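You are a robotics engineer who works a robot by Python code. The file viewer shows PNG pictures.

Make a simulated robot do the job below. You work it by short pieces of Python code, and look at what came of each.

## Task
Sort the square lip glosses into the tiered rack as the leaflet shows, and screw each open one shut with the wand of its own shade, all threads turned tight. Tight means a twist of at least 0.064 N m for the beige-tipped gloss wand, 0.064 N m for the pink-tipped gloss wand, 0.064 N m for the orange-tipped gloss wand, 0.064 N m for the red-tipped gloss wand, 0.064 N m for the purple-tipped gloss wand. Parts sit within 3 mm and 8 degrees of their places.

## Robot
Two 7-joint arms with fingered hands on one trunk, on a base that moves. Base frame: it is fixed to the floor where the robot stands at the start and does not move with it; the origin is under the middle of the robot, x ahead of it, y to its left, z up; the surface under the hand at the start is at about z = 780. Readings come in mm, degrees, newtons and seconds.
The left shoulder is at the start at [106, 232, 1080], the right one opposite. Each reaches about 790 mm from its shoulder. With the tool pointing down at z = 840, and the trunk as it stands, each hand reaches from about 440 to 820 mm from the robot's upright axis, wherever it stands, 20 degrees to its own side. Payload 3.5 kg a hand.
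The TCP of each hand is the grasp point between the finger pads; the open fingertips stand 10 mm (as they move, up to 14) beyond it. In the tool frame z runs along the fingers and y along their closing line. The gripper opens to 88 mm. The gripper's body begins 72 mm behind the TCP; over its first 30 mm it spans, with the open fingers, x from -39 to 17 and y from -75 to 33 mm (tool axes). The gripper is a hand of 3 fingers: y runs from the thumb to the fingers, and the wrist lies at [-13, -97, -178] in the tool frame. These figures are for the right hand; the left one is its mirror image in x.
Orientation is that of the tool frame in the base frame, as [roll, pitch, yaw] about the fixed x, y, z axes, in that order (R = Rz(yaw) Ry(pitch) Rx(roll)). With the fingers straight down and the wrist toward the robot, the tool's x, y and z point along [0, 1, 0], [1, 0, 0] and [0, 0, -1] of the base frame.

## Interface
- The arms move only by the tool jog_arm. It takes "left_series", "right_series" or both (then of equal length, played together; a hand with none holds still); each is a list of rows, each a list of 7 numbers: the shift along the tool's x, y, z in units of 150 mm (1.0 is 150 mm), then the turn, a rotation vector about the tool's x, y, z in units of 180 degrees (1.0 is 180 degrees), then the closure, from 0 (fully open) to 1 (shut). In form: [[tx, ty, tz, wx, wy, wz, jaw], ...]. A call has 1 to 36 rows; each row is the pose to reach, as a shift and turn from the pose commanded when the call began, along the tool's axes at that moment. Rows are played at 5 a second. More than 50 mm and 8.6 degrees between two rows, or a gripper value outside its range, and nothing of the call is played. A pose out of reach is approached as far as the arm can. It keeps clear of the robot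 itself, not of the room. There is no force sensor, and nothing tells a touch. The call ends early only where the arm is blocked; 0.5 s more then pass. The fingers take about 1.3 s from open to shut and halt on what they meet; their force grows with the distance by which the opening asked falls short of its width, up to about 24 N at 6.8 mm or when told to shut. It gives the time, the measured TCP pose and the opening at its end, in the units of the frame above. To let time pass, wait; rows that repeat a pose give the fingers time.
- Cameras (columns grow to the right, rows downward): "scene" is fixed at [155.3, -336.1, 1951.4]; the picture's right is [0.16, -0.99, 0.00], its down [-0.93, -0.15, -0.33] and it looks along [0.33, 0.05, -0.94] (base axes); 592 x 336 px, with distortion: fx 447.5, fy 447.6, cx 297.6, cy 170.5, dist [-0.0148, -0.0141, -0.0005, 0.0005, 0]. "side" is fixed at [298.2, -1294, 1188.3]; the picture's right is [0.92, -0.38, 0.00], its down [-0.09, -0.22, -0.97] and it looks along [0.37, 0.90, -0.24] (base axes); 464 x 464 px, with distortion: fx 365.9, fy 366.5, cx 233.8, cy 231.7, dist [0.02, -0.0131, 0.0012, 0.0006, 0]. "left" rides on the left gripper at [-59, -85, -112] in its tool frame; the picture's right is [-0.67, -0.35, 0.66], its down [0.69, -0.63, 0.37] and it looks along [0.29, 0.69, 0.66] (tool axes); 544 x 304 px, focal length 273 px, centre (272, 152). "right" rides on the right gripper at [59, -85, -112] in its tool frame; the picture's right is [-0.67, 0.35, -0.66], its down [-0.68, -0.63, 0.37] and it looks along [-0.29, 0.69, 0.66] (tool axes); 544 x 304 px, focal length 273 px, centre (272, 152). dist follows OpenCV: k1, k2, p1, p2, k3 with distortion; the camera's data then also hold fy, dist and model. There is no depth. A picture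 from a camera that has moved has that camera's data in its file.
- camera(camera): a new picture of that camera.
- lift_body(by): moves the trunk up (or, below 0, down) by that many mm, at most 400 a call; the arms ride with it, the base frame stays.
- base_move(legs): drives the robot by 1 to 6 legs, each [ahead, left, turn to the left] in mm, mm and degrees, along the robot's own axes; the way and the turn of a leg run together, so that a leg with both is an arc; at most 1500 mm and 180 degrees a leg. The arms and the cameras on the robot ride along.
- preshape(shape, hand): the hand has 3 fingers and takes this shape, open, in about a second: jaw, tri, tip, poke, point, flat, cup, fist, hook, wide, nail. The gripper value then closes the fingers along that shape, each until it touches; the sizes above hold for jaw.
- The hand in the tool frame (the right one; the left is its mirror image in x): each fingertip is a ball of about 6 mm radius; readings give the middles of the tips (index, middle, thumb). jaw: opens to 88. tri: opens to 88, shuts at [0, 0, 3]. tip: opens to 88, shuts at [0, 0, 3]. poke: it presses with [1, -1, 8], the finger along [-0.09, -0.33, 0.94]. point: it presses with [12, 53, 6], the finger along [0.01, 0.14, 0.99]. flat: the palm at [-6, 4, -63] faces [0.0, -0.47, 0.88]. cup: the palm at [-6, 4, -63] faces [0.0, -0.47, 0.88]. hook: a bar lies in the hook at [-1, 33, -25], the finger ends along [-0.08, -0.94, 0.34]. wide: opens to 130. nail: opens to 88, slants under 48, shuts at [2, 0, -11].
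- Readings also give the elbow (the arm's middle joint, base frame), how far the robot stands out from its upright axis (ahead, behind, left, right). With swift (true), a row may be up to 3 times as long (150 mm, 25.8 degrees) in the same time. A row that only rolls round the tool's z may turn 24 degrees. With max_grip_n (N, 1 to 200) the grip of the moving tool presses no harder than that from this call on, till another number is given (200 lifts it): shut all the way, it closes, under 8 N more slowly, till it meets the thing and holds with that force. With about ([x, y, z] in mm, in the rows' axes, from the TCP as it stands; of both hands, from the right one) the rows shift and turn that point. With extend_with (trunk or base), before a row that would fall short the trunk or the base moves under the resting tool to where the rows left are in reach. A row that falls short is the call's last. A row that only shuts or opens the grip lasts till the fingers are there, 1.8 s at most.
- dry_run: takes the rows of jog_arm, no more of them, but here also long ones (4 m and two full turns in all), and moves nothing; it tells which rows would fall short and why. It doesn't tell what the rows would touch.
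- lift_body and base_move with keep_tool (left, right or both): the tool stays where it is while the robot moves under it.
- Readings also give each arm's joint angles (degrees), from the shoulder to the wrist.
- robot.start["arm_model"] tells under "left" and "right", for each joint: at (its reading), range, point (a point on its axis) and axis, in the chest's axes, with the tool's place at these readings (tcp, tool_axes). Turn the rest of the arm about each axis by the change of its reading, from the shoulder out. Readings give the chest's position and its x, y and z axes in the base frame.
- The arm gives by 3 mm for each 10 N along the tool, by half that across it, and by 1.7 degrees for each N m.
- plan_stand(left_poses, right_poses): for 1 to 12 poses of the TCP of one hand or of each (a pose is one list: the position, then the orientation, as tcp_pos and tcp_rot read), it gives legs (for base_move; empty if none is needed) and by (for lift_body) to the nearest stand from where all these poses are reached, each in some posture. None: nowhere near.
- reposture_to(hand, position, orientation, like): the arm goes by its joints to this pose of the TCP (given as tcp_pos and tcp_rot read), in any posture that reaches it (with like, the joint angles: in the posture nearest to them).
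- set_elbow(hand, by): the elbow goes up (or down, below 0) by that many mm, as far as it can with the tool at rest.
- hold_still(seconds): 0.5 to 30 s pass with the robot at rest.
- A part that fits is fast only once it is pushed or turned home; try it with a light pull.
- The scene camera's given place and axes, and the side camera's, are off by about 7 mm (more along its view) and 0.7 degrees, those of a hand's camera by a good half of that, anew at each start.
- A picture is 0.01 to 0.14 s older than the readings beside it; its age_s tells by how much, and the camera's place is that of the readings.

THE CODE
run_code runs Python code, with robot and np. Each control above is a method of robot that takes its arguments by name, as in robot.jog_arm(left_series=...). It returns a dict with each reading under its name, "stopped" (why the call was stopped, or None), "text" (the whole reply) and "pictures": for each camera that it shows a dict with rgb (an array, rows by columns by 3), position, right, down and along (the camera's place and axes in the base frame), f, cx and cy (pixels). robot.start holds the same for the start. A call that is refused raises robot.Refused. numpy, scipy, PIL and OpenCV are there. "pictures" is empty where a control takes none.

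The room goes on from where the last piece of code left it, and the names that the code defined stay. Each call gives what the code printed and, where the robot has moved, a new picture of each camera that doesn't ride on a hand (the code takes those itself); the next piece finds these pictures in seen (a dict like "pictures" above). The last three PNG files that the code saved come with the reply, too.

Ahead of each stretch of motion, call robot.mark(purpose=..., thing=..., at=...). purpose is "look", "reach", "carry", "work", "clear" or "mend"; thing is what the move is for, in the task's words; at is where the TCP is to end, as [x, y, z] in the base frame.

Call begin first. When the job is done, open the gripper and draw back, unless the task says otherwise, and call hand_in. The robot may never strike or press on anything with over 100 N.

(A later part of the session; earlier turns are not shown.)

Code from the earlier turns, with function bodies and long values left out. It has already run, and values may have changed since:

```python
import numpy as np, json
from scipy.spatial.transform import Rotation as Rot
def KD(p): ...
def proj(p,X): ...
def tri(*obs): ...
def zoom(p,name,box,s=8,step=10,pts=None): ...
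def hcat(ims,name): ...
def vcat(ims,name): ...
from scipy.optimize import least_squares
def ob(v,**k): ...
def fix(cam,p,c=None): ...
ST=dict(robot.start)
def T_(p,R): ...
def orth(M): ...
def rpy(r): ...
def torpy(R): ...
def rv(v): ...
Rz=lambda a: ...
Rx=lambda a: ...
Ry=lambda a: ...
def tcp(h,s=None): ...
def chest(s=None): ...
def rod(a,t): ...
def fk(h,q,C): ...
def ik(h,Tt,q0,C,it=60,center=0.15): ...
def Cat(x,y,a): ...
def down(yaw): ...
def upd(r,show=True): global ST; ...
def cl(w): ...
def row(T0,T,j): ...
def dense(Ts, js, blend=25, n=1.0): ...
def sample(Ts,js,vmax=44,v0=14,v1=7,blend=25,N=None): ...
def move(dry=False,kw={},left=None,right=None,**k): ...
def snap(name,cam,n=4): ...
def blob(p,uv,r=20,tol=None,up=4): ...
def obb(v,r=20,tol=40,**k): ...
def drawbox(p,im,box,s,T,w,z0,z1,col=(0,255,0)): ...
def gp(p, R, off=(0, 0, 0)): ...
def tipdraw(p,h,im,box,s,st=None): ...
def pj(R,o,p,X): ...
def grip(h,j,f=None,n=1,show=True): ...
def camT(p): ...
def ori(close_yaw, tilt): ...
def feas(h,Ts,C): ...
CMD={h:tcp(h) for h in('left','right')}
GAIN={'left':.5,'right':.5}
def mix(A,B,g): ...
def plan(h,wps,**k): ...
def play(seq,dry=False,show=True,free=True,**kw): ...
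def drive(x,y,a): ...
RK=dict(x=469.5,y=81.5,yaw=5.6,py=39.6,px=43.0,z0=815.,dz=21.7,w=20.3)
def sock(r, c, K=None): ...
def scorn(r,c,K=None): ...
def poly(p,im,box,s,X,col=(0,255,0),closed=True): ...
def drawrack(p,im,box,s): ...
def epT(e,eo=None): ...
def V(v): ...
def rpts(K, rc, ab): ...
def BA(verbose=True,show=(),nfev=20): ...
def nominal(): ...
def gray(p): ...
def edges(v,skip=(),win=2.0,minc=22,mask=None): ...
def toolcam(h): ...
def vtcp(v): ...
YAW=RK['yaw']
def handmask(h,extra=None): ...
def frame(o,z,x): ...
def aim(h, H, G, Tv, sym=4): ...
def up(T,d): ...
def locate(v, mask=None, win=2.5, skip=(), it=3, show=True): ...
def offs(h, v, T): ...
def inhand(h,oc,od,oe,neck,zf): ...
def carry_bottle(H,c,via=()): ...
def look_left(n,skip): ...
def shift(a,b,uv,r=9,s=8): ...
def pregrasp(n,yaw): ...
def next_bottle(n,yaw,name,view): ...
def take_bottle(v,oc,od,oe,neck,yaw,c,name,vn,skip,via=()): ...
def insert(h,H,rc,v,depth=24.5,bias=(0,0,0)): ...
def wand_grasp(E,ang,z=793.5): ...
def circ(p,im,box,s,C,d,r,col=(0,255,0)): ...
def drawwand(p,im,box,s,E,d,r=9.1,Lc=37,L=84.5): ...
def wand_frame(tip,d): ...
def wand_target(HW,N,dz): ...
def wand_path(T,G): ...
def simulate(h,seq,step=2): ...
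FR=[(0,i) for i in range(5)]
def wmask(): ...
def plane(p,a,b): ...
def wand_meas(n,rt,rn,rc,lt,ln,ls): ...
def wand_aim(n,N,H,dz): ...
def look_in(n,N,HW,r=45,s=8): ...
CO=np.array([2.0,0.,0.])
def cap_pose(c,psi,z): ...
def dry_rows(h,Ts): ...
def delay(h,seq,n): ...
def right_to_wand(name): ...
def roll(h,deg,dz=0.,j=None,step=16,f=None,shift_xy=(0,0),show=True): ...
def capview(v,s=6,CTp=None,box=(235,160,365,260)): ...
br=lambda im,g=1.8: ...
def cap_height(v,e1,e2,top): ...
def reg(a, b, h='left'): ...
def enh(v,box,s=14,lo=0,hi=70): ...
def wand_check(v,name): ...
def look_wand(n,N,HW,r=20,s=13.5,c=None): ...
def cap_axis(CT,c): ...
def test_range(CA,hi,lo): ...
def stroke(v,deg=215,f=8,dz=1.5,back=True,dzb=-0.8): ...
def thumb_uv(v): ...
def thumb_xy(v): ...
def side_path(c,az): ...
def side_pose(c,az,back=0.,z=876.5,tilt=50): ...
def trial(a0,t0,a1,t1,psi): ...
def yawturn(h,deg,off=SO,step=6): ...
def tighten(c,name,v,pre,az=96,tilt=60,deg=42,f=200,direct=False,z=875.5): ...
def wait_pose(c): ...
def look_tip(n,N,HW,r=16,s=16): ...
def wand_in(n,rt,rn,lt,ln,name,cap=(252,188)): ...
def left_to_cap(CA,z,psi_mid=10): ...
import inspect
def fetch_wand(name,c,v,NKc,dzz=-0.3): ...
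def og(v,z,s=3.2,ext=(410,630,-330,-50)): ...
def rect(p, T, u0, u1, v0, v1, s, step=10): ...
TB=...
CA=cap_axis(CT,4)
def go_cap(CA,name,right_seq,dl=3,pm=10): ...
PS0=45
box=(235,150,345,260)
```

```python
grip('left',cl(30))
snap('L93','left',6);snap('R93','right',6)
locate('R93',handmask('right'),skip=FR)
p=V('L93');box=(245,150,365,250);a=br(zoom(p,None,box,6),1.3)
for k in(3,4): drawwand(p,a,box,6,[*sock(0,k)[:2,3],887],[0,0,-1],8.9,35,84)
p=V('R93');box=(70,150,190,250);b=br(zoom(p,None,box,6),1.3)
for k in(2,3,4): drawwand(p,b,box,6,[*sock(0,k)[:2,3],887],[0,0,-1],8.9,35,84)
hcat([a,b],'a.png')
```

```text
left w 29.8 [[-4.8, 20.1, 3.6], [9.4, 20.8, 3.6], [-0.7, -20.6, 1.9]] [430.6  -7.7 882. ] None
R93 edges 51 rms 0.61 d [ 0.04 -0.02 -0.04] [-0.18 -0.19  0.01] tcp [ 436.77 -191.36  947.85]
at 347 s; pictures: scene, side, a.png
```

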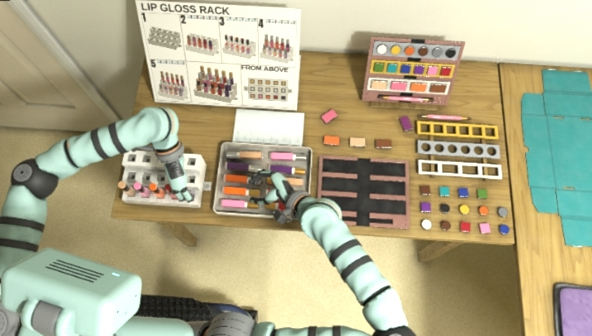

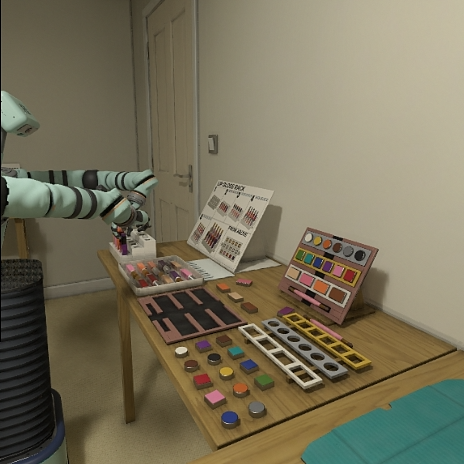

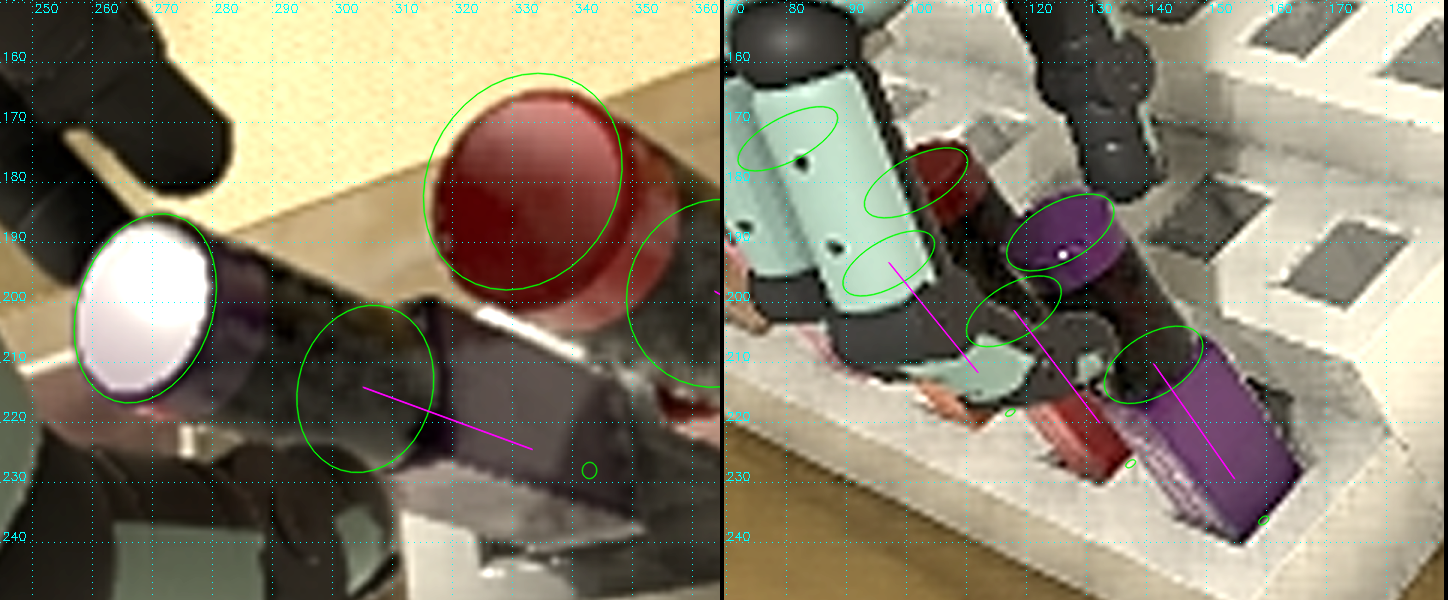

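```python
c=np.array([431.2,-10.2,0.])
print(tighten(c,'purple','L94',pre=[up(CMD['left'],22),cap_pose(c+[0,10,0],-75,915)]))
```

```text
31 rows; every row is in reach
left fingertips at the last pose, as now bent (base frame): [[449.0, -23.0, 883.0], [452.0, -17.0, 870.0], [413.0, 1.0, 880.0]]
left t 352.3 n 26 pos [431.7  -8.  880.8] err [0.88 0.27 1.51] [-0.05 -0.26  0.16] w 30.2 q [ 65.  46. -57. 133.  34. -71. 148.] elb [257. 407. 904.]
few edges 2
off centre [1.85 0.71 0.4 ]
left t 352.8 n 1 pos [430.9  -9.  879.2] err [ 1.64 -0.11 -0.59] [-0.03 -0.18  0.11] w 30.2 q [ 65.  46. -57. 133.  34. -71. 148.] elb [258. 410. 901.]
left w 11.3 [[-6.4, 7.8, 2.5], [9.4, 11.8, 2.0], [-0.3, -12.4, 2.6]] [430.9  -8.9 879.1] None
left t 356.4 n 7 pos [433.   -8.9 878.9] err [ 2.34  0.23 -0.89] [ 0.28 -0.18  0.25] w 8.5 q [ 120.   52. -119.  109.   54.   23.   98.] elb [ 304.  370. 1137.]
[[-7.0, 6.0, 3.1], [7.9, 8.8, 0.8], [-2.8, -12.8, 1.9]]
left w 31.5 [[-4.9, 20.6, 2.2], [10.3, 22.0, 3.3], [-0.2, -23.2, 1.8]] [430.7  -8.4 880.6] None
(array([ 0.34, -0.09, -0.04, -0.19, -1.05,  0.75]), 349, 0.07685760083771243) twist 0.16238728217871695
True
at 358 s; pictures: scene, side, a.png
```

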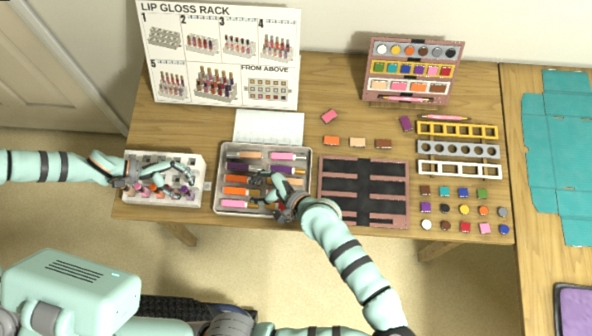

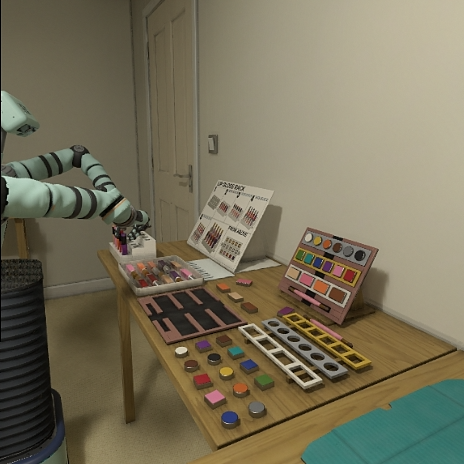

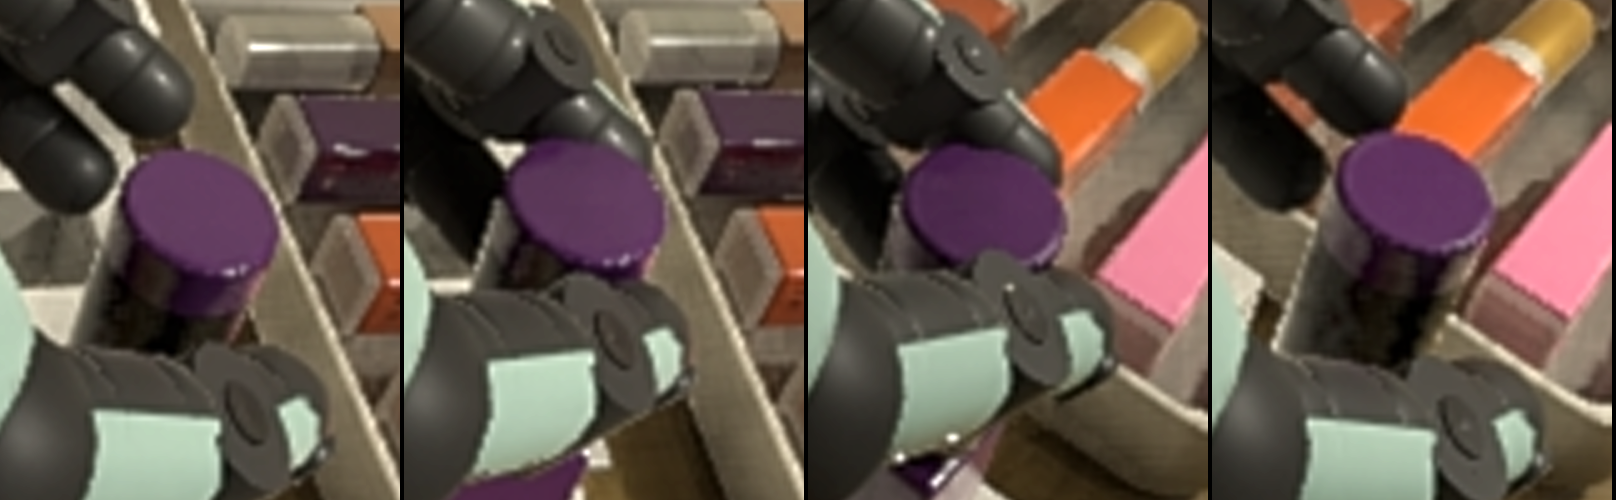

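```python
LT=101.5;TW=17.7;ZB0,ZB1=4.5,64.8
def tubeT(name):
    x,y,a,s,_=TB[name];ex=Rz(a)[:,0];u=s*Rz(a)[:,1]
    return T_(np.array([x,y,792.])-LT*u,np.stack([ex,np.cross(u,ex),u],1))
def tube_grasp(name,h,al=22,be=0,d=15,dz=1.2,dx=0):
    x,y,a,s,_=TB[name];T=tubeT(name);P=T[:3,3]+(LT-d)*T[:3,2]+[0,0,dz]+dx*T[:3,0]
    return gp(P,Rz(a)@Ry(-be)@ori(0,-s*al),(-2 if h=='right' else 2,-0.3,3))
def place_pose(H,rc,dz,az):
    c=[up(sock(*rc),dz)@T_([0,0,0],Rz(90*k))@np.linalg.inv(H) for k in range(4)]
    return max(c,key=lambda T:T[:3,1]@Rz(az)[:,0])
def drawtube(p,im,box,s,T,col=(0,255,0)):
    drawbox(p,im,box,s,T,TW,ZB0,ZB1,col);circ(p,im,box,s,T[:3,3]+LT*T[:3,2],T[:3,2],8.9);circ(p,im,box,s,T[:3,3]+72*T[:3,2],T[:3,2],8.9);return im
PLACED=[(0,k) for k in range(5)]
def hand_sph(h,w):
    t=w/2+6.3
    S=[(0,-t,2,6.3),(0,-t-4.5,-8,6.5),(0,-t-9,-17,7),(1,-t-10,-31,7.5),(2,-t-10,-45,9),(5,-27,-60,14),(5,-24,-78,14),(5,t,3.5,6.3),(6,t+5,-4,6.5),(7,t+10,-11,7),(8,t+12,-21,7),(9,t+13,-32,7.5),(10,t/2+20,-45,7.5),(11,t/4+24,-58,7.5),(12,27,-70,9),
       (-9,t,3.5,6.3),(-9.5,t+6,-3,6.5),(-10,t+12,-10,7),(-11,t+15,-20,7),(-12,t+17,-30,7.5),(-13,t/2+23,-45,7.5),(-13,t/4+26,-58,7.5),(-14,29,-72,9),(-13,-62,-122,40),(-13,-80,-150,40),(-13,-97,-178,48),(62,-92,-119,25)]
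    S+=[(x,y,z,13) for x in(-26,-11,4) for y,z in((18,-76),(-5,-86),(-30,-97))]
    S=np.array(S,float)
    if h=='left': S[:,0]*=-1
    return S
def obst(P,tray=True):
    S0=sock(1,2);Q=(P-S0[:3,3]*[1,1,0])@Rz(RK['yaw'] if isinstance(RK,dict) else 5.51);D={}
    def bx(Q,lo,hi): e=np.maximum(np.array(lo)-Q,Q-np.array(hi));return np.linalg.norm(np.maximum(e,0),axis=1)+np.minimum(e.max(1),0)
    for r in range(3): D['tier%d'%r]=bx(Q,[42*(r-1)-21,-102,700],[42*(r-1)+21,102,sock(r,0)[2,3]])
    for r,c in PLACED:
        o=sock(r,c)[:3,3];top=887 if r==0 else o[2]-27+LT;q=(P-o*[1,1,0])@Rz(5.5)
        e=np.stack([np.hypot(q[:,0],q[:,1])-9,q[:,2]-top],1);D['cap%d%d'%(r,c)]=np.minimum(np.linalg.norm(np.maximum(e,0),axis=1)+np.minimum(e.max(1),0),bx(q,[-9,-9,700],[9,9,top-37]))
    if tray: D['tray']=bx((P-[514,-190,0])@Rz(5.5),[-103,-127,700],[103,127,805])
    D['table']=bx(P,[385,-900,700],[900,400,781]);D['leaflet']=705-P[:,0]
    return D
def clearance(h,seq,H=None,show=True):
    out=[]
    for i,(T,j) in enumerate(seq):
        S=hand_sph(h,17 if j>.95 else 88*(1-j));P=S[:,:3]@T[:3,:3].T+T[:3,3];D=obst(P)
        k=min(D,key=lambda k:(D[k]-S[:,3]).min());m=D[k]-S[:,3];o=f'{i}:{k}/{int(m.argmin())} {m.min():.0f}'
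        if H is not None:
            B=T@H;Q=np.array([[a*TW/2,b*TW/2,z] for a in(-1,1) for b in(-1,1) for z in(0,20,40,65)])@B[:3,:3].T+B[:3,3];D=obst(Q);k=min(D,key=lambda k:D[k].min());o+=f' [{k} {D[k].min():.0f}]'
        out.append(o)
    if show: print(' | '.join(out))
def plan_from(T,j,wps,**k):
    Ts=[T];js=[j]
    for w in wps:
        if isinstance(w,tuple): Ts.append(w[0]);js.append(w[1])
        else: Ts.append(w);js.append(js[-1])
    return sample(Ts,js,**k)
def at(T,p): T=T.copy();T[:3,3]=p;return T
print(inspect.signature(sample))
nm='beige-silver';G=tube_grasp(nm,'left',15,0,14,1.5);H=np.linalg.inv(G)@tubeT(nm)
T=CMD['left'];w1=[up(T@T_([0,0,-4],np.eye(3)),26),(at(mix(T,G,.7),[540,-75,900]),cl(19.5)),up(G,50),up(G,24)]
s1=plan('left',w1);s2=plan_from(up(G,24),cl(19.5),[G])
Pp=place_pose(H,(1,0),7,YAW-90);print(Pp)
w3=[up(G,[0,0,45]),at(mix(G,Pp,.15),[555,-60,920]),at(mix(G,Pp,.6),[495,60,975]),up(Pp,[0,-8,45]),up(Pp,15),Pp]
s3=plan_from(G,1.0,w3)
clearance('left',s1+s2);clearance('left',s3,H);clearance('left',[(up(Pp,-31),1.0),(up(Pp,-31),cl(26))])
play({'left':s1+s2+s3+[(up(Pp,-31),1.)]},dry=True);simulate('left',s1+s2+s3+[(up(Pp,-31),1.)],3)
```

```text
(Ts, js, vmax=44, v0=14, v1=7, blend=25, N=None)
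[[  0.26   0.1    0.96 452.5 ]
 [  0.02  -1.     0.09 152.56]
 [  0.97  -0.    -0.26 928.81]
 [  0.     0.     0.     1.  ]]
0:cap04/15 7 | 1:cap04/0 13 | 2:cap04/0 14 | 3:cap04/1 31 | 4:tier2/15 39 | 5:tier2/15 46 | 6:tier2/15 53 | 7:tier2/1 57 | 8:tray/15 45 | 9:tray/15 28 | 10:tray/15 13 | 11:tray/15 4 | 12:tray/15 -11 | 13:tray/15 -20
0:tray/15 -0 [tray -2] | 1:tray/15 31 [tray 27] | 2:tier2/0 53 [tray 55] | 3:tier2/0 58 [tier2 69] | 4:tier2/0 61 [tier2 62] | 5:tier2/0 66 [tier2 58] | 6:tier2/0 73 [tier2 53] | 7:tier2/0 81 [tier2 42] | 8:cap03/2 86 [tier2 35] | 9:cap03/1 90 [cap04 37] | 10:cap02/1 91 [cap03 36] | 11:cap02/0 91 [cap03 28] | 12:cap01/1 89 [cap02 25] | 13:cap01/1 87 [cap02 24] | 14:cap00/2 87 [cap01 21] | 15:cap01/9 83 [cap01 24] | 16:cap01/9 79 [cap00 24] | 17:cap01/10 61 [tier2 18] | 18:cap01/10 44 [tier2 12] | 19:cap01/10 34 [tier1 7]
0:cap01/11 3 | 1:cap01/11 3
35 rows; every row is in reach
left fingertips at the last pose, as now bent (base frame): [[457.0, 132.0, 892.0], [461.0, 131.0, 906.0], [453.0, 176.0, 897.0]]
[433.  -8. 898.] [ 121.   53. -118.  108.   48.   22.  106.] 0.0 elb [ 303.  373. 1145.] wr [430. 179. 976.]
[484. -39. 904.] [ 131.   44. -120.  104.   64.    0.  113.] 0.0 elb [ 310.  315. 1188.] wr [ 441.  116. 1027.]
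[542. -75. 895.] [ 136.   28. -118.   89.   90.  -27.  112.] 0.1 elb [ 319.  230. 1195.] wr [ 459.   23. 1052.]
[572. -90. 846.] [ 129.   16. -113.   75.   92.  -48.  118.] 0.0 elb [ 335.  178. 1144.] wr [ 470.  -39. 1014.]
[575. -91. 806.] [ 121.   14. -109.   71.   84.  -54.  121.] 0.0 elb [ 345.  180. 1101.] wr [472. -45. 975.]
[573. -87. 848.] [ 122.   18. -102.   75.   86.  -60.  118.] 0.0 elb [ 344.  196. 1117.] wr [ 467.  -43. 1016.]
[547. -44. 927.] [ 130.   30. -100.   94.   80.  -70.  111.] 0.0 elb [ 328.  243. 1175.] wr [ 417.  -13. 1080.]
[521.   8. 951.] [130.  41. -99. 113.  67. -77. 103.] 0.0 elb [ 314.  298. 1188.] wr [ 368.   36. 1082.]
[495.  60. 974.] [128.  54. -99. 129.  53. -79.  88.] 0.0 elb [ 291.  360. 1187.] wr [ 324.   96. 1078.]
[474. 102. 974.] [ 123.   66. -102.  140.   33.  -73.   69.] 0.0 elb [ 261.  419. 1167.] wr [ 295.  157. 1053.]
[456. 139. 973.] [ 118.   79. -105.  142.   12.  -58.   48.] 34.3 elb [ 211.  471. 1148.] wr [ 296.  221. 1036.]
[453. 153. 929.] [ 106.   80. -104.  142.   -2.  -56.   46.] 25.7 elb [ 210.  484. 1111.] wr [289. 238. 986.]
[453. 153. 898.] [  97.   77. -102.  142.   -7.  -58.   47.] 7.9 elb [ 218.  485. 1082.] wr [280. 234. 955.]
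at 358 s; pictures: scene, side
```

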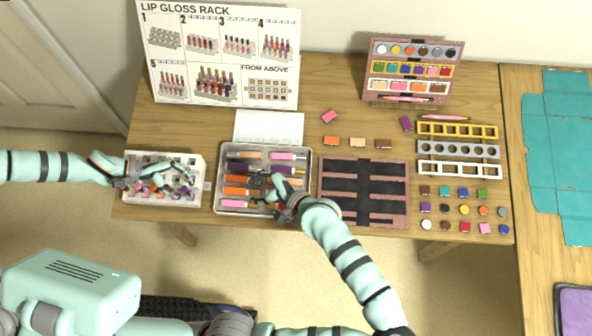

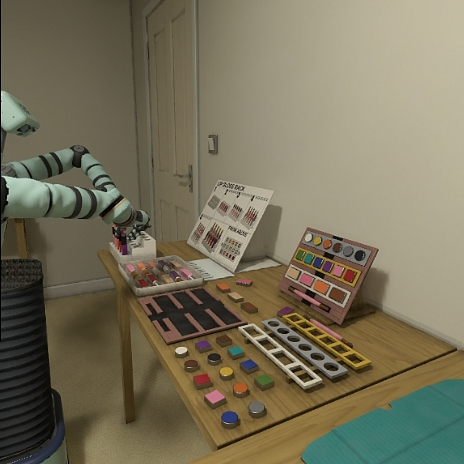

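```python
robot.mark(purpose='clear',thing='purple-tipped gloss wand',at=up(tcp('left'),80)[:3,3].tolist())
r=upd(robot.lift_body(by=80,keep_tool='right'))
print([k for k in r if 'reach' in k],ST['chest position'],ST['trunk travel left (down, up)'])
for h in CMD: CMD[h]=tcp(h);GAIN[h]=.5
T=CMD['left'];w1=[(at(mix(T,G,.7),[540,-72,915]),cl(19.5)),up(G,50),up(G,24)]
s1=plan('left',w1);clearance('left',s1)
play({'left':s1+s2+s3+[(up(Pp,-31),1.)]},dry=True);simulate('left',s1+s2+s3+[(up(Pp,-31),1.)],3)
```

```text
t 359.0 stopped None
left [432.3, -9.6, 893.6] [-179.8, 60.0, 59.4] w 30.9 q [118.1, 50.5, -120.0, 106.1, 51.8, 24.7, 99.7]
right [436.5, -191.4, 947.3] [-179.9, -54.2, 101.3] w 30.8 q [147.0, 112.0, -147.7, 127.1, 156.9, -19.7, 4.4]
['right hand out of reach, approached as far as the arm can'] [8.6, -4.4, 1056.7] [-141.0, 313.0]
0:cap04/0 1 | 1:cap04/0 5 | 2:cap04/0 22 | 3:tier2/15 39 | 4:tier2/15 49 | 5:tier2/15 59 | 6:tier2/15 58 | 7:tray/15 50 | 8:tray/15 31 | 9:tray/15 14 | 10:tray/15 4
34 rows; every row is in reach
left fingertips at the last pose, as now bent (base frame): [[455.0, 132.0, 893.0], [459.0, 132.0, 907.0], [452.0, 175.0, 897.0]]
[442. -15. 895.] [ 118.   50. -118.  105.   50.   19.  106.] 0.0 elb [ 305.  360. 1154.] wr [433. 168. 982.]
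[497. -47. 906.] [ 130.   39. -120.   99.   70.   -4.  112.] 0.0 elb [ 310.  292. 1202.] wr [ 444.   98. 1038.]
[553. -79. 890.] [ 131.   24. -116.   83.   91.  -34.  113.] 0.0 elb [ 321.  212. 1190.] wr [ 462.    4. 1052.]
[575. -91. 831.] [ 122.   13. -112.   69.   89.  -50.  118.] 0.0 elb [ 333.  171. 1130.] wr [ 472.  -45. 1000.]
[575. -91. 797.] [ 115.   12. -107.   67.   81.  -53.  120.] 0.0 elb [ 340.  177. 1091.] wr [472. -45. 965.]
[565. -75. 883.] [ 122.   21. -101.   79.   83.  -63.  116.] 0.0 elb [ 335.  208. 1146.] wr [ 451.  -36. 1047.]
[538. -27. 935.] [ 127.   32. -100.   99.   73.  -71.  110.] 0.0 elb [ 322.  257. 1187.] wr [ 400.    2. 1081.]
[512.  26. 959.] [ 127.   43. -100.  117.   60.  -77.  100.] 0.0 elb [ 306.  314. 1197.] wr [ 352.   55. 1081.]
[488.  75. 975.] [ 124.   56. -102.  131.   43.  -77.   84.] 0.0 elb [ 282.  374. 1191.] wr [ 313.  116. 1070.]
[467. 116. 974.] [ 119.   68. -105.  141.   21.  -68.   64.] 0.0 elb [ 246.  434. 1171.] wr [ 287.  179. 1045.]
[453. 149. 956.] [ 111.   78. -108.  142.   -0.  -56.   49.] 15.6 elb [ 208.  476. 1145.] wr [ 284.  232. 1014.]
[453. 153. 898.] [  96.   74. -105.  140.  -11.  -59.   50.] 0.0 elb [ 221.  478. 1095.] wr [275. 233. 956.]
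[453. 153. 898.] [  93.   75. -102.  140.  -10.  -58.   48.] 0.0 elb [ 217.  482. 1088.] wr [275. 233. 956.]
at 359 s; pictures: scene, side
```

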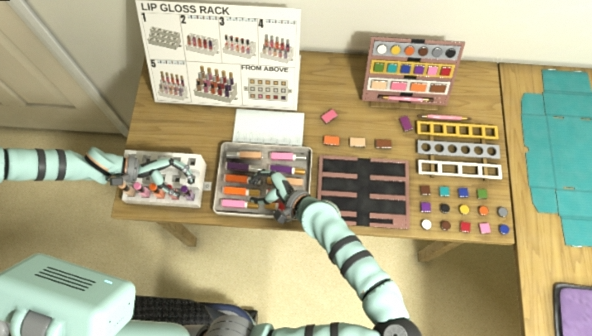

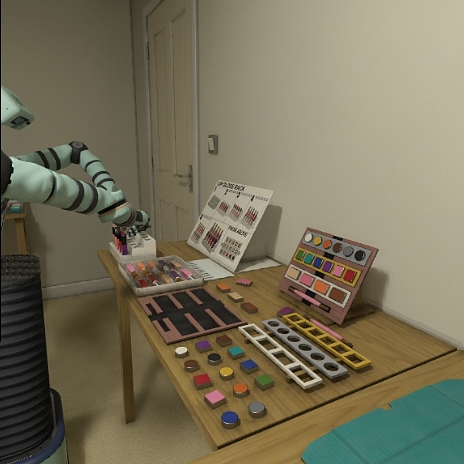

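```python
r=upd(robot.lift_body(by=70))
print([k for k in r if 'reach' in k],ST['chest position'],ST['trunk travel left (down, up)'],ST['chest axes'])
for h in CMD: CMD[h]=tcp(h);GAIN[h]=.5
T=CMD['left'];w1=[(at(mix(T,G,.75),[550,-78,925]),cl(19.5)),up(G,55),up(G,24)]
s1=plan('left',w1);clearance('left',s1)
play({'left':s1+s2+s3+[(up(Pp,-31),1.)]},dry=True);simulate('left',s1+s2+s3+[(up(Pp,-31),1.)],3)
```

```text
t 360.5 stopped None
left [431.6, -9.2, 964.2] [179.5, 60.3, 58.8] w 30.9 q [108.6, 46.8, -116.8, 97.6, 39.1, 28.1, 110.1]
right [420.1, -193.5, 1058.0] [172.2, -53.7, 107.7] w 30.8 q [137.8, 110.0, -139.7, 126.6, 162.1, -19.2, 0.2]
[] [-21.3, -8.2, 1130.1] [-211.0, 243.0] [[0.9815, 0.1011, -0.1628], [-0.1023, 0.9948, 0.001], [0.1621, 0.0157, 0.9867]]
0:cap04/15 62 | 1:cap04/0 62 | 2:cap04/0 60 | 3:cap04/0 69 | 4:tier2/15 71 | 5:tier2/15 73 | 6:tier2/15 68 | 7:tray/15 56 | 8:tray/15 32 | 9:tray/15 15 | 10:tray/15 4
34 rows; every row is in reach
left fingertips at the last pose, as now bent (base frame): [[456.0, 132.0, 893.0], [459.0, 132.0, 908.0], [453.0, 175.0, 898.0]]
[441. -15. 961.] [ 109.   45. -116.   96.   39.   24.  114.] 0.0 elb [ 283.  348. 1214.] wr [ 432.  169. 1047.]
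[500. -49. 942.] [ 120.   31. -123.   89.   55.    2.  123.] 0.0 elb [ 295.  267. 1248.] wr [ 445.   96. 1074.]
[558. -82. 903.] [ 121.   12. -126.   69.   95.  -23.  106.] 0.1 elb [ 299.  169. 1224.] wr [ 466.   -3. 1065.]
[575. -91. 832.] [ 107.    2. -117.   51.   89.  -41.  109.] 0.1 elb [ 302.  142. 1137.] wr [ 472.  -45. 1000.]
[575. -91. 797.] [  98.    1. -109.   45.   80.  -44.  107.] 0.0 elb [ 298.  145. 1094.] wr [472. -45. 965.]
[565. -75. 883.] [ 108.   13. -105.   67.   76.  -55.  112.] 0.0 elb [ 311.  186. 1164.] wr [ 451.  -36. 1047.]
[538. -27. 935.] [ 113.   25. -105.   90.   62.  -65.  111.] 0.0 elb [ 307.  240. 1213.] wr [ 400.    2. 1081.]
[512.  26. 959.] [ 113.   36. -106.  109.   46.  -73.  104.] 0.0 elb [ 297.  297. 1227.] wr [ 352.   55. 1081.]
[488.  75. 975.] [ 110.   48. -109.  123.   29.  -75.   90.] 0.0 elb [ 277.  355. 1225.] wr [ 313.  116. 1070.]
[467. 116. 974.] [ 106.   58. -113.  131.    5.  -69.   73.] 0.0 elb [ 247.  410. 1211.] wr [ 287.  179. 1045.]
[453. 149. 956.] [  98.   67. -115.  132.  -17.  -59.   61.] 0.0 elb [ 216.  451. 1187.] wr [ 275.  229. 1015.]
[453. 153. 898.] [  84.   63. -110.  126.  -25.  -59.   61.] 0.0 elb [ 217.  454. 1130.] wr [275. 233. 956.]
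[453. 153. 898.] [  81.   64. -106.  126.  -25.  -56.   57.] 0.0 elb [ 211.  460. 1120.] wr [275. 233. 956.]
at 360 s; pictures: scene, side
```

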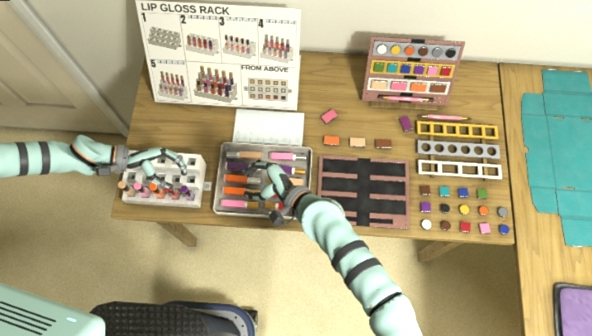

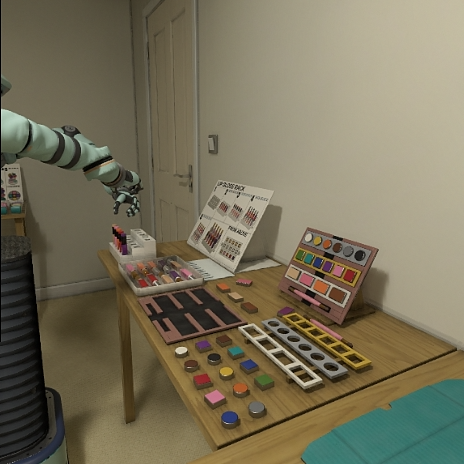

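```python
robot.mark(purpose='reach',thing='beige lip gloss, silver cap',at=G[:3,3].tolist())
play({'left':s1})
def tube_check(v,h,name,loc=False,s=6,r=(75,55)):
    snap(v,h,6)
    if loc: locate(v,handmask(h),skip=PLACED)
    p=V(v);T=tubeT(name);c=proj(p,T[:3,3]+55*T[:3,2])[0];box=(c[0]-r[0],c[1]-r[1],c[0]+r[0],c[1]+r[1])
    a=br(zoom(p,None,box,s),1.3);drawtube(p,a,box,s,T);return a
a=tube_check('L95','left',nm,True);snap('R95','right')
p=V('R95');hcat([a,zoom(p,None,(0,0,544,304),2,50,pts=proj(p,[sock(1,0)[:3,3],up(sock(1,0),70)[:3,3]]))],'a.png')
```

```text
left t 364.3 n 11 pos [575.9 -90.5 818.9] err [ 0.76  0.51 -2.02] [ 0.11 -0.08  0.03] w 20.2 q [ 105.    3. -116.   52.   84.  -42.  112.] elb [ 305.  148. 1130.]
few edges 0
at 364 s; pictures: scene, side, a.png
```

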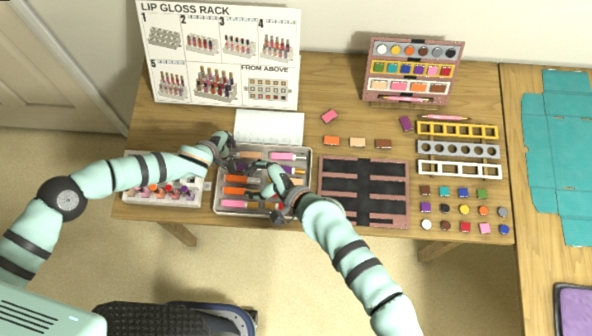

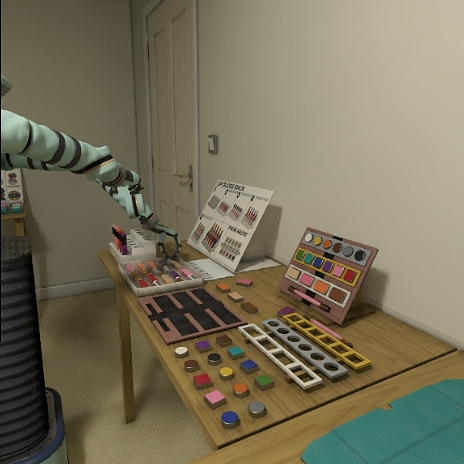

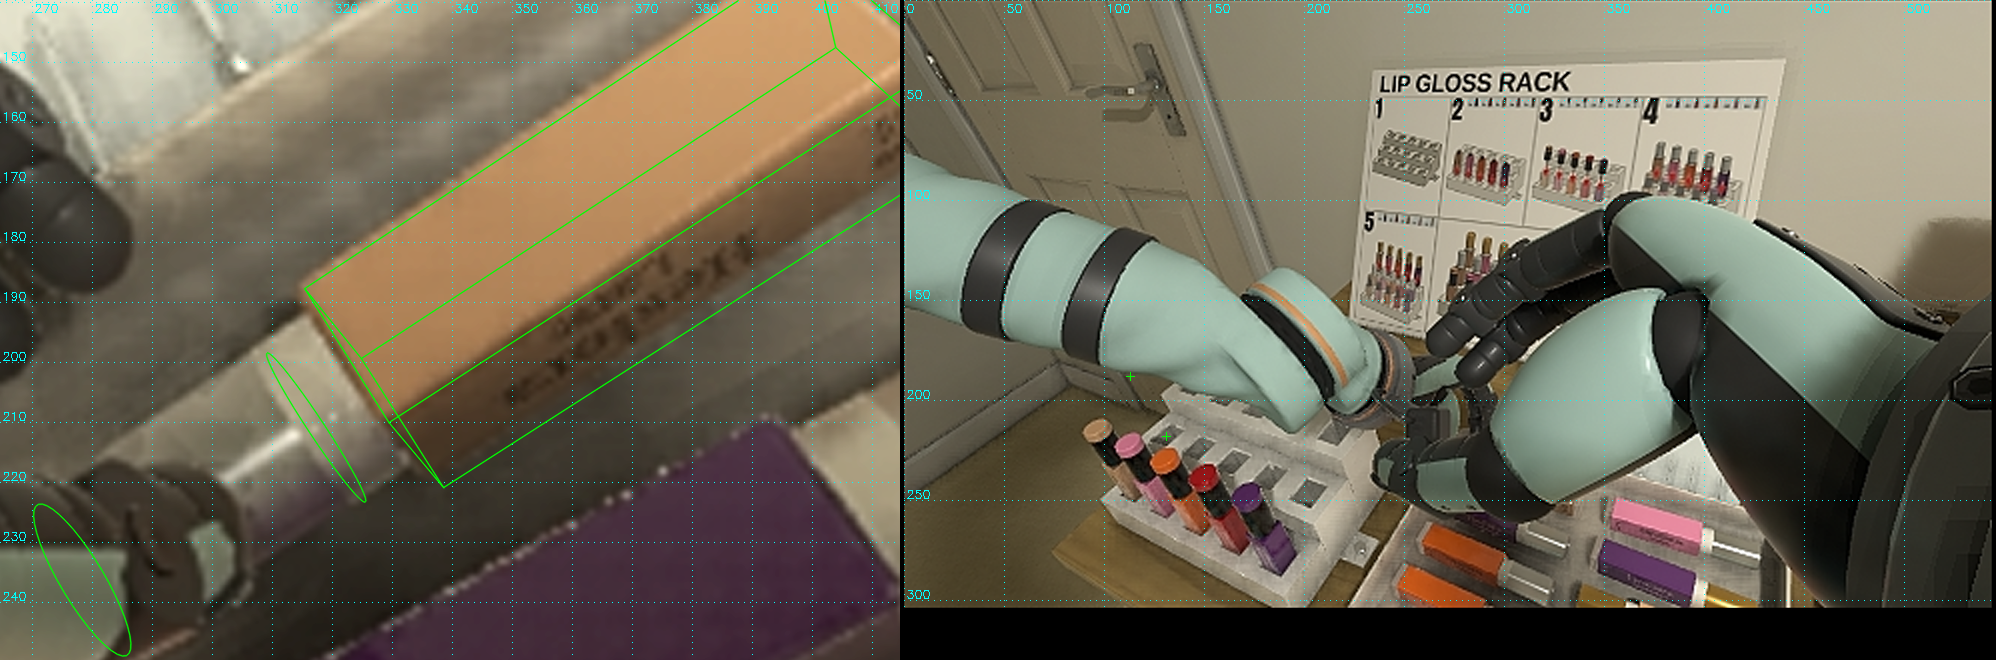

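```python
G=tube_grasp(nm,'left',15,0,14,1.5,dx=0.2);Gc=offs('left','L95',G)
move(left=[up(Gc,10),Gc],vmax=14,v0=8,v1=4,blend=3,kw=dict(free=False))
snap('L96a','left');grip('left',1.0,7,n=2);snap('L96','left',6)
ims=[]
for v in('L96a','L96'):
    p=V(v);box=(240,90,460,260);a=br(zoom(p,None,box,4.3),1.3);drawtube(p,a,box,4.3,tubeT(nm));ims.append(a)
hcat(ims,'a.png')
```

```text
left t 365.3 n 3 pos [572.7 -91.7 798.7] err [-1.32 -0.87  1.3 ] [0.05 0.02 0.19] w 20.2 q [ 102.    1. -116.   49.   83.  -41.  111.] elb [ 301.  141. 1112.]
left w 11.8 [[-4.1, 12.1, 3.9], [9.0, 11.4, 2.9], [0.3, -12.8, 3.2]] [572.4 -91.8 799.2] None
at 366 s; pictures: scene, side, a.png
```

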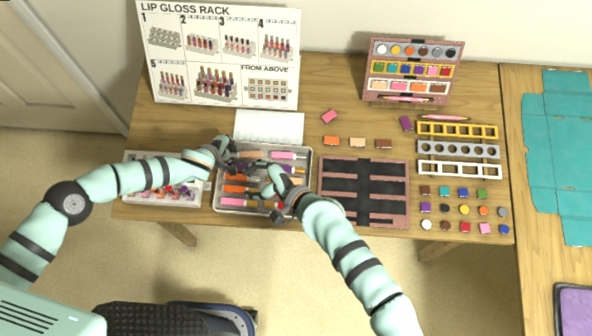

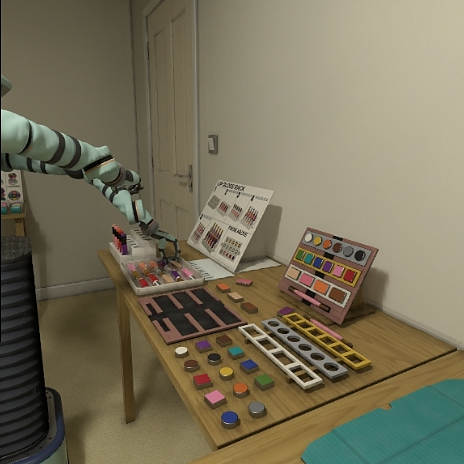

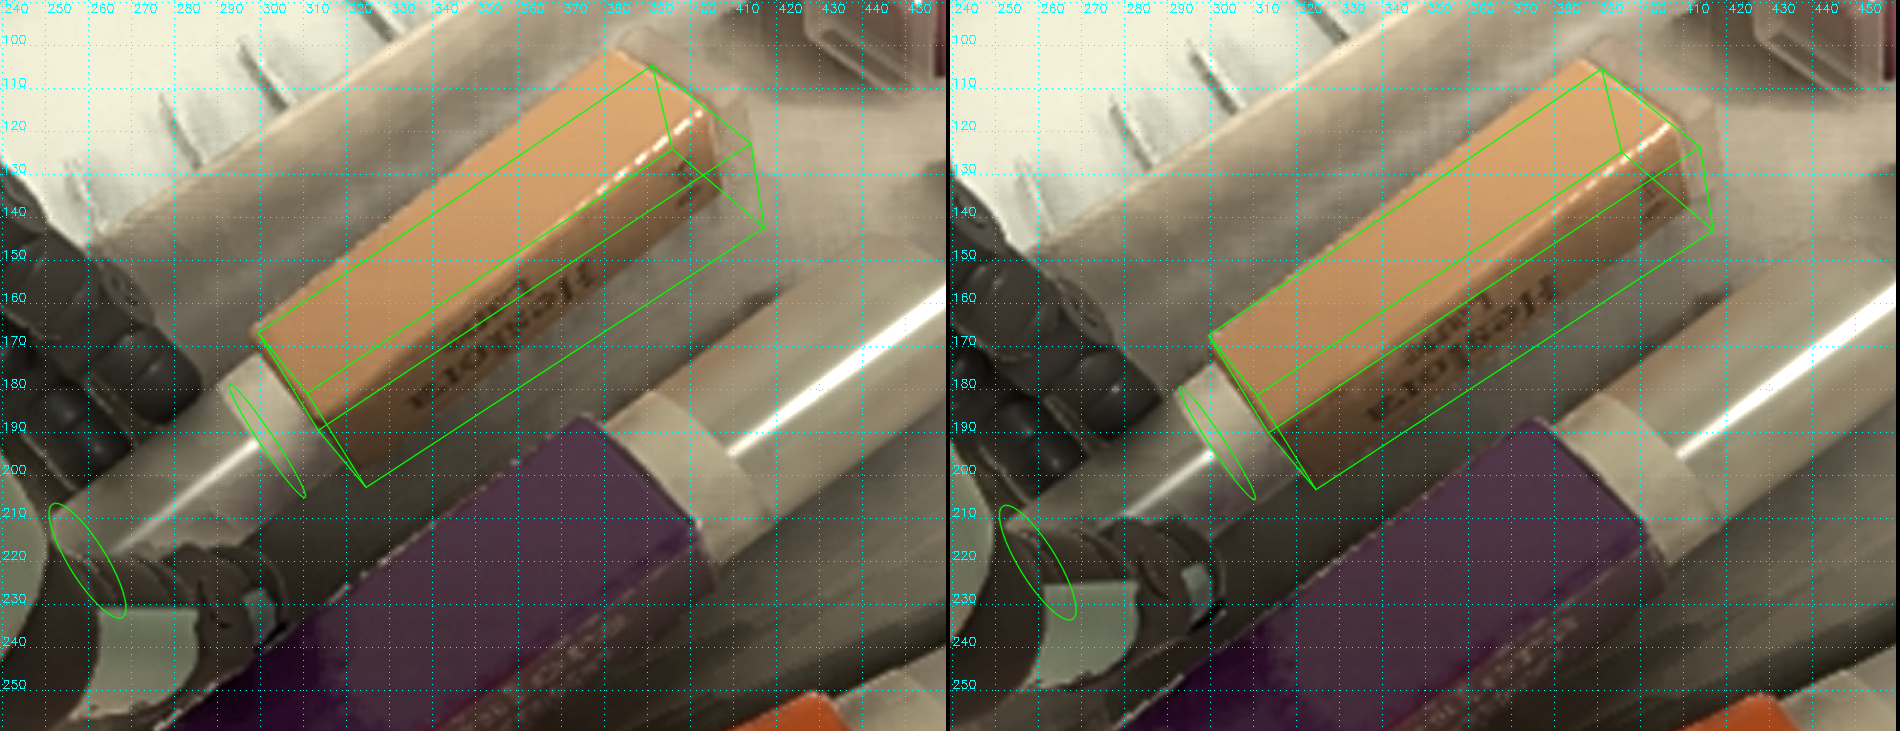

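```python
def cpt(k):
    # corner code: (sx,sy,level) level 0 base, 1 colour bottom, 2 colour top, 3 cap top centre
    sx,sy,l=k;return np.array([sx*TW/2,sy*TW/2,[0,ZB0,ZB1,LT][l]])
def fit_tube(obs,T0,prior=(30,30,30,30,30,30),show=True):
    # obs: list of (view,(u,v)[,code]); without a code the nearest model corner is taken
    codes=[(a,b,l) for a in(-1,1) for b in(-1,1) for l in(1,2)]
    O=[]
    for o in obs:
        p=V(o[0])
        k=o[2] if len(o)>2 else min(codes,key=lambda k:np.linalg.norm(proj(p,T0[:3,:3]@cpt(k)+T0[:3,3])[0]-o[1]))
        O.append((p,np.array(o[1],float),k))
    mk=lambda d:T0@T_([0,0,LT-15],np.eye(3))@T_(d[:3],Rot.from_rotvec(np.radians(d[3:])).as_matrix())@T_([0,0,15-LT],np.eye(3))
    def f(d):
        T=mk(d);return np.concatenate([(proj(p,T[:3,:3]@cpt(k)+T[:3,3])[0]-uv)/.6 for p,uv,k in O]+[d/np.array(prior,float)])
    s=least_squares(f,np.zeros(6),loss='soft_l1')
    if show: print('d',s.x,'res',(s.fun[:-6]*.6).round(1),[o[2] for o in O])
    return mk(s.x)
ob_=[('L96',u) for u in[(300,166.5),(313.5,189),(323.5,201.5),(386.5,103),(408.5,119.5),(412,138)]]
T1=fit_tube(ob_,tubeT(nm));print(T1[:3,3]+87*T1[:3,2],T1[:3,2]);H1=np.linalg.inv(vtcp('L96'))@T1;print('grip point in tool',H1[:3,3]+87.5*H1[:3,2],H1[:3,2])
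snap('R96','right',6);side=snap('S96','side',8)
hcat([br(zoom(V('R96'),None,(130,130,330,290),4.5),1.2),br(zoom(side,None,(100,200,210,290),8),1.3)],'a.png')
clearance('left',[(tcp('left'),1.)])
S=hand_sph('left',17);P=S[:,:3]@tcp('left')[:3,:3].T+tcp('left')[:3,3];D=obst(P,False);print({k:((D[k]-S[:,3]).min().round(),(D[k]-S[:,3]).argmin()) for k in D})
```

```text
d [ 1.17  1.76 -0.09 -0.76 -2.21 -1.1 ] res [-1.4  0.3  0.1 -0.4  1.  -0.4 -0.8 -0.4  0.3  0.3  0.2  0.5] [(1, -1, 2), (-1, -1, 2), (-1, 1, 2), (1, -1, 1), (-1, -1, 1), (-1, 1, 1)]
[575.92 -90.35 790.23] [-0.16  0.99 -0.01]
grip point in tool [3.3  2.39 7.58] [ 0.97 -0.04 -0.24]
0:tray/15 -18
{'tier0': (np.float64(76.0), np.int64(23)), 'tier1': (np.float64(44.0), np.int64(23)), 'tier2': (np.float64(24.0), np.int64(23)), 'cap00': (np.float64(161.0), np.int64(25)), 'cap01': (np.float64(126.0), np.int64(25)), 'cap02': (np.float64(93.0), np.int64(25)), 'cap03': (np.float64(64.0), np.int64(25)), 'cap04': (np.float64(41.0), np.int64(24)), 'table': (np.float64(6.0), np.int64(15)), 'leaflet': (np.float64(96.0), np.int64(19))}
at 366 s; pictures: a.png
```

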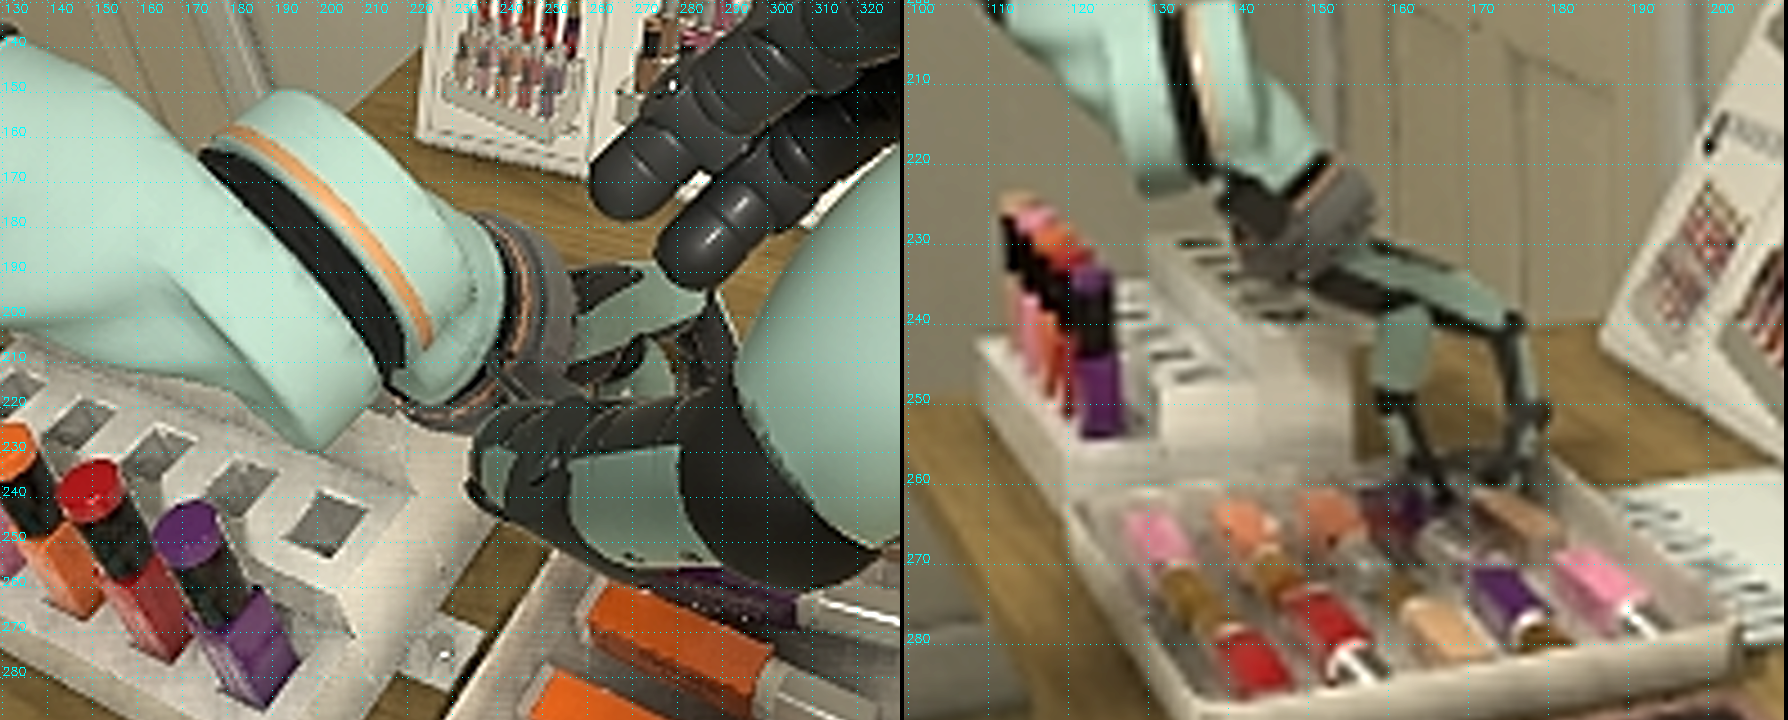

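```python
robot.mark(purpose='carry',thing='beige lip gloss, silver cap',at=up(Pp,-31)[:3,3].tolist())
move(left=[up(CMD['left'],48)],v0=8,vmax=20)
snap('L97','left',6);print(ST['left_fingertips'])
ims=[]
for v in('L96','L97'):
    p=V(v);box=(240,90,460,260);a=br(zoom(p,None,box,4.3),1.3);drawtube(p,a,box,4.3,vtcp(v)@H1);ims.append(a)
hcat(ims,'a.png')
```

```text
left t 367.9 n 4 pos [574.3 -89.7 847. ] err [0.28 1.13 1.6 ] [-0.05  0.01  0.19] w 11.2 q [ 108.    6. -113.   56.   86.  -45.  112.] elb [ 303.  158. 1150.]
[[-4.1, 12.1, 3.9], [8.6, 11.6, 3.8], [0.3, -12.8, 3.2]]
at 368 s; pictures: scene, side, a.png
```

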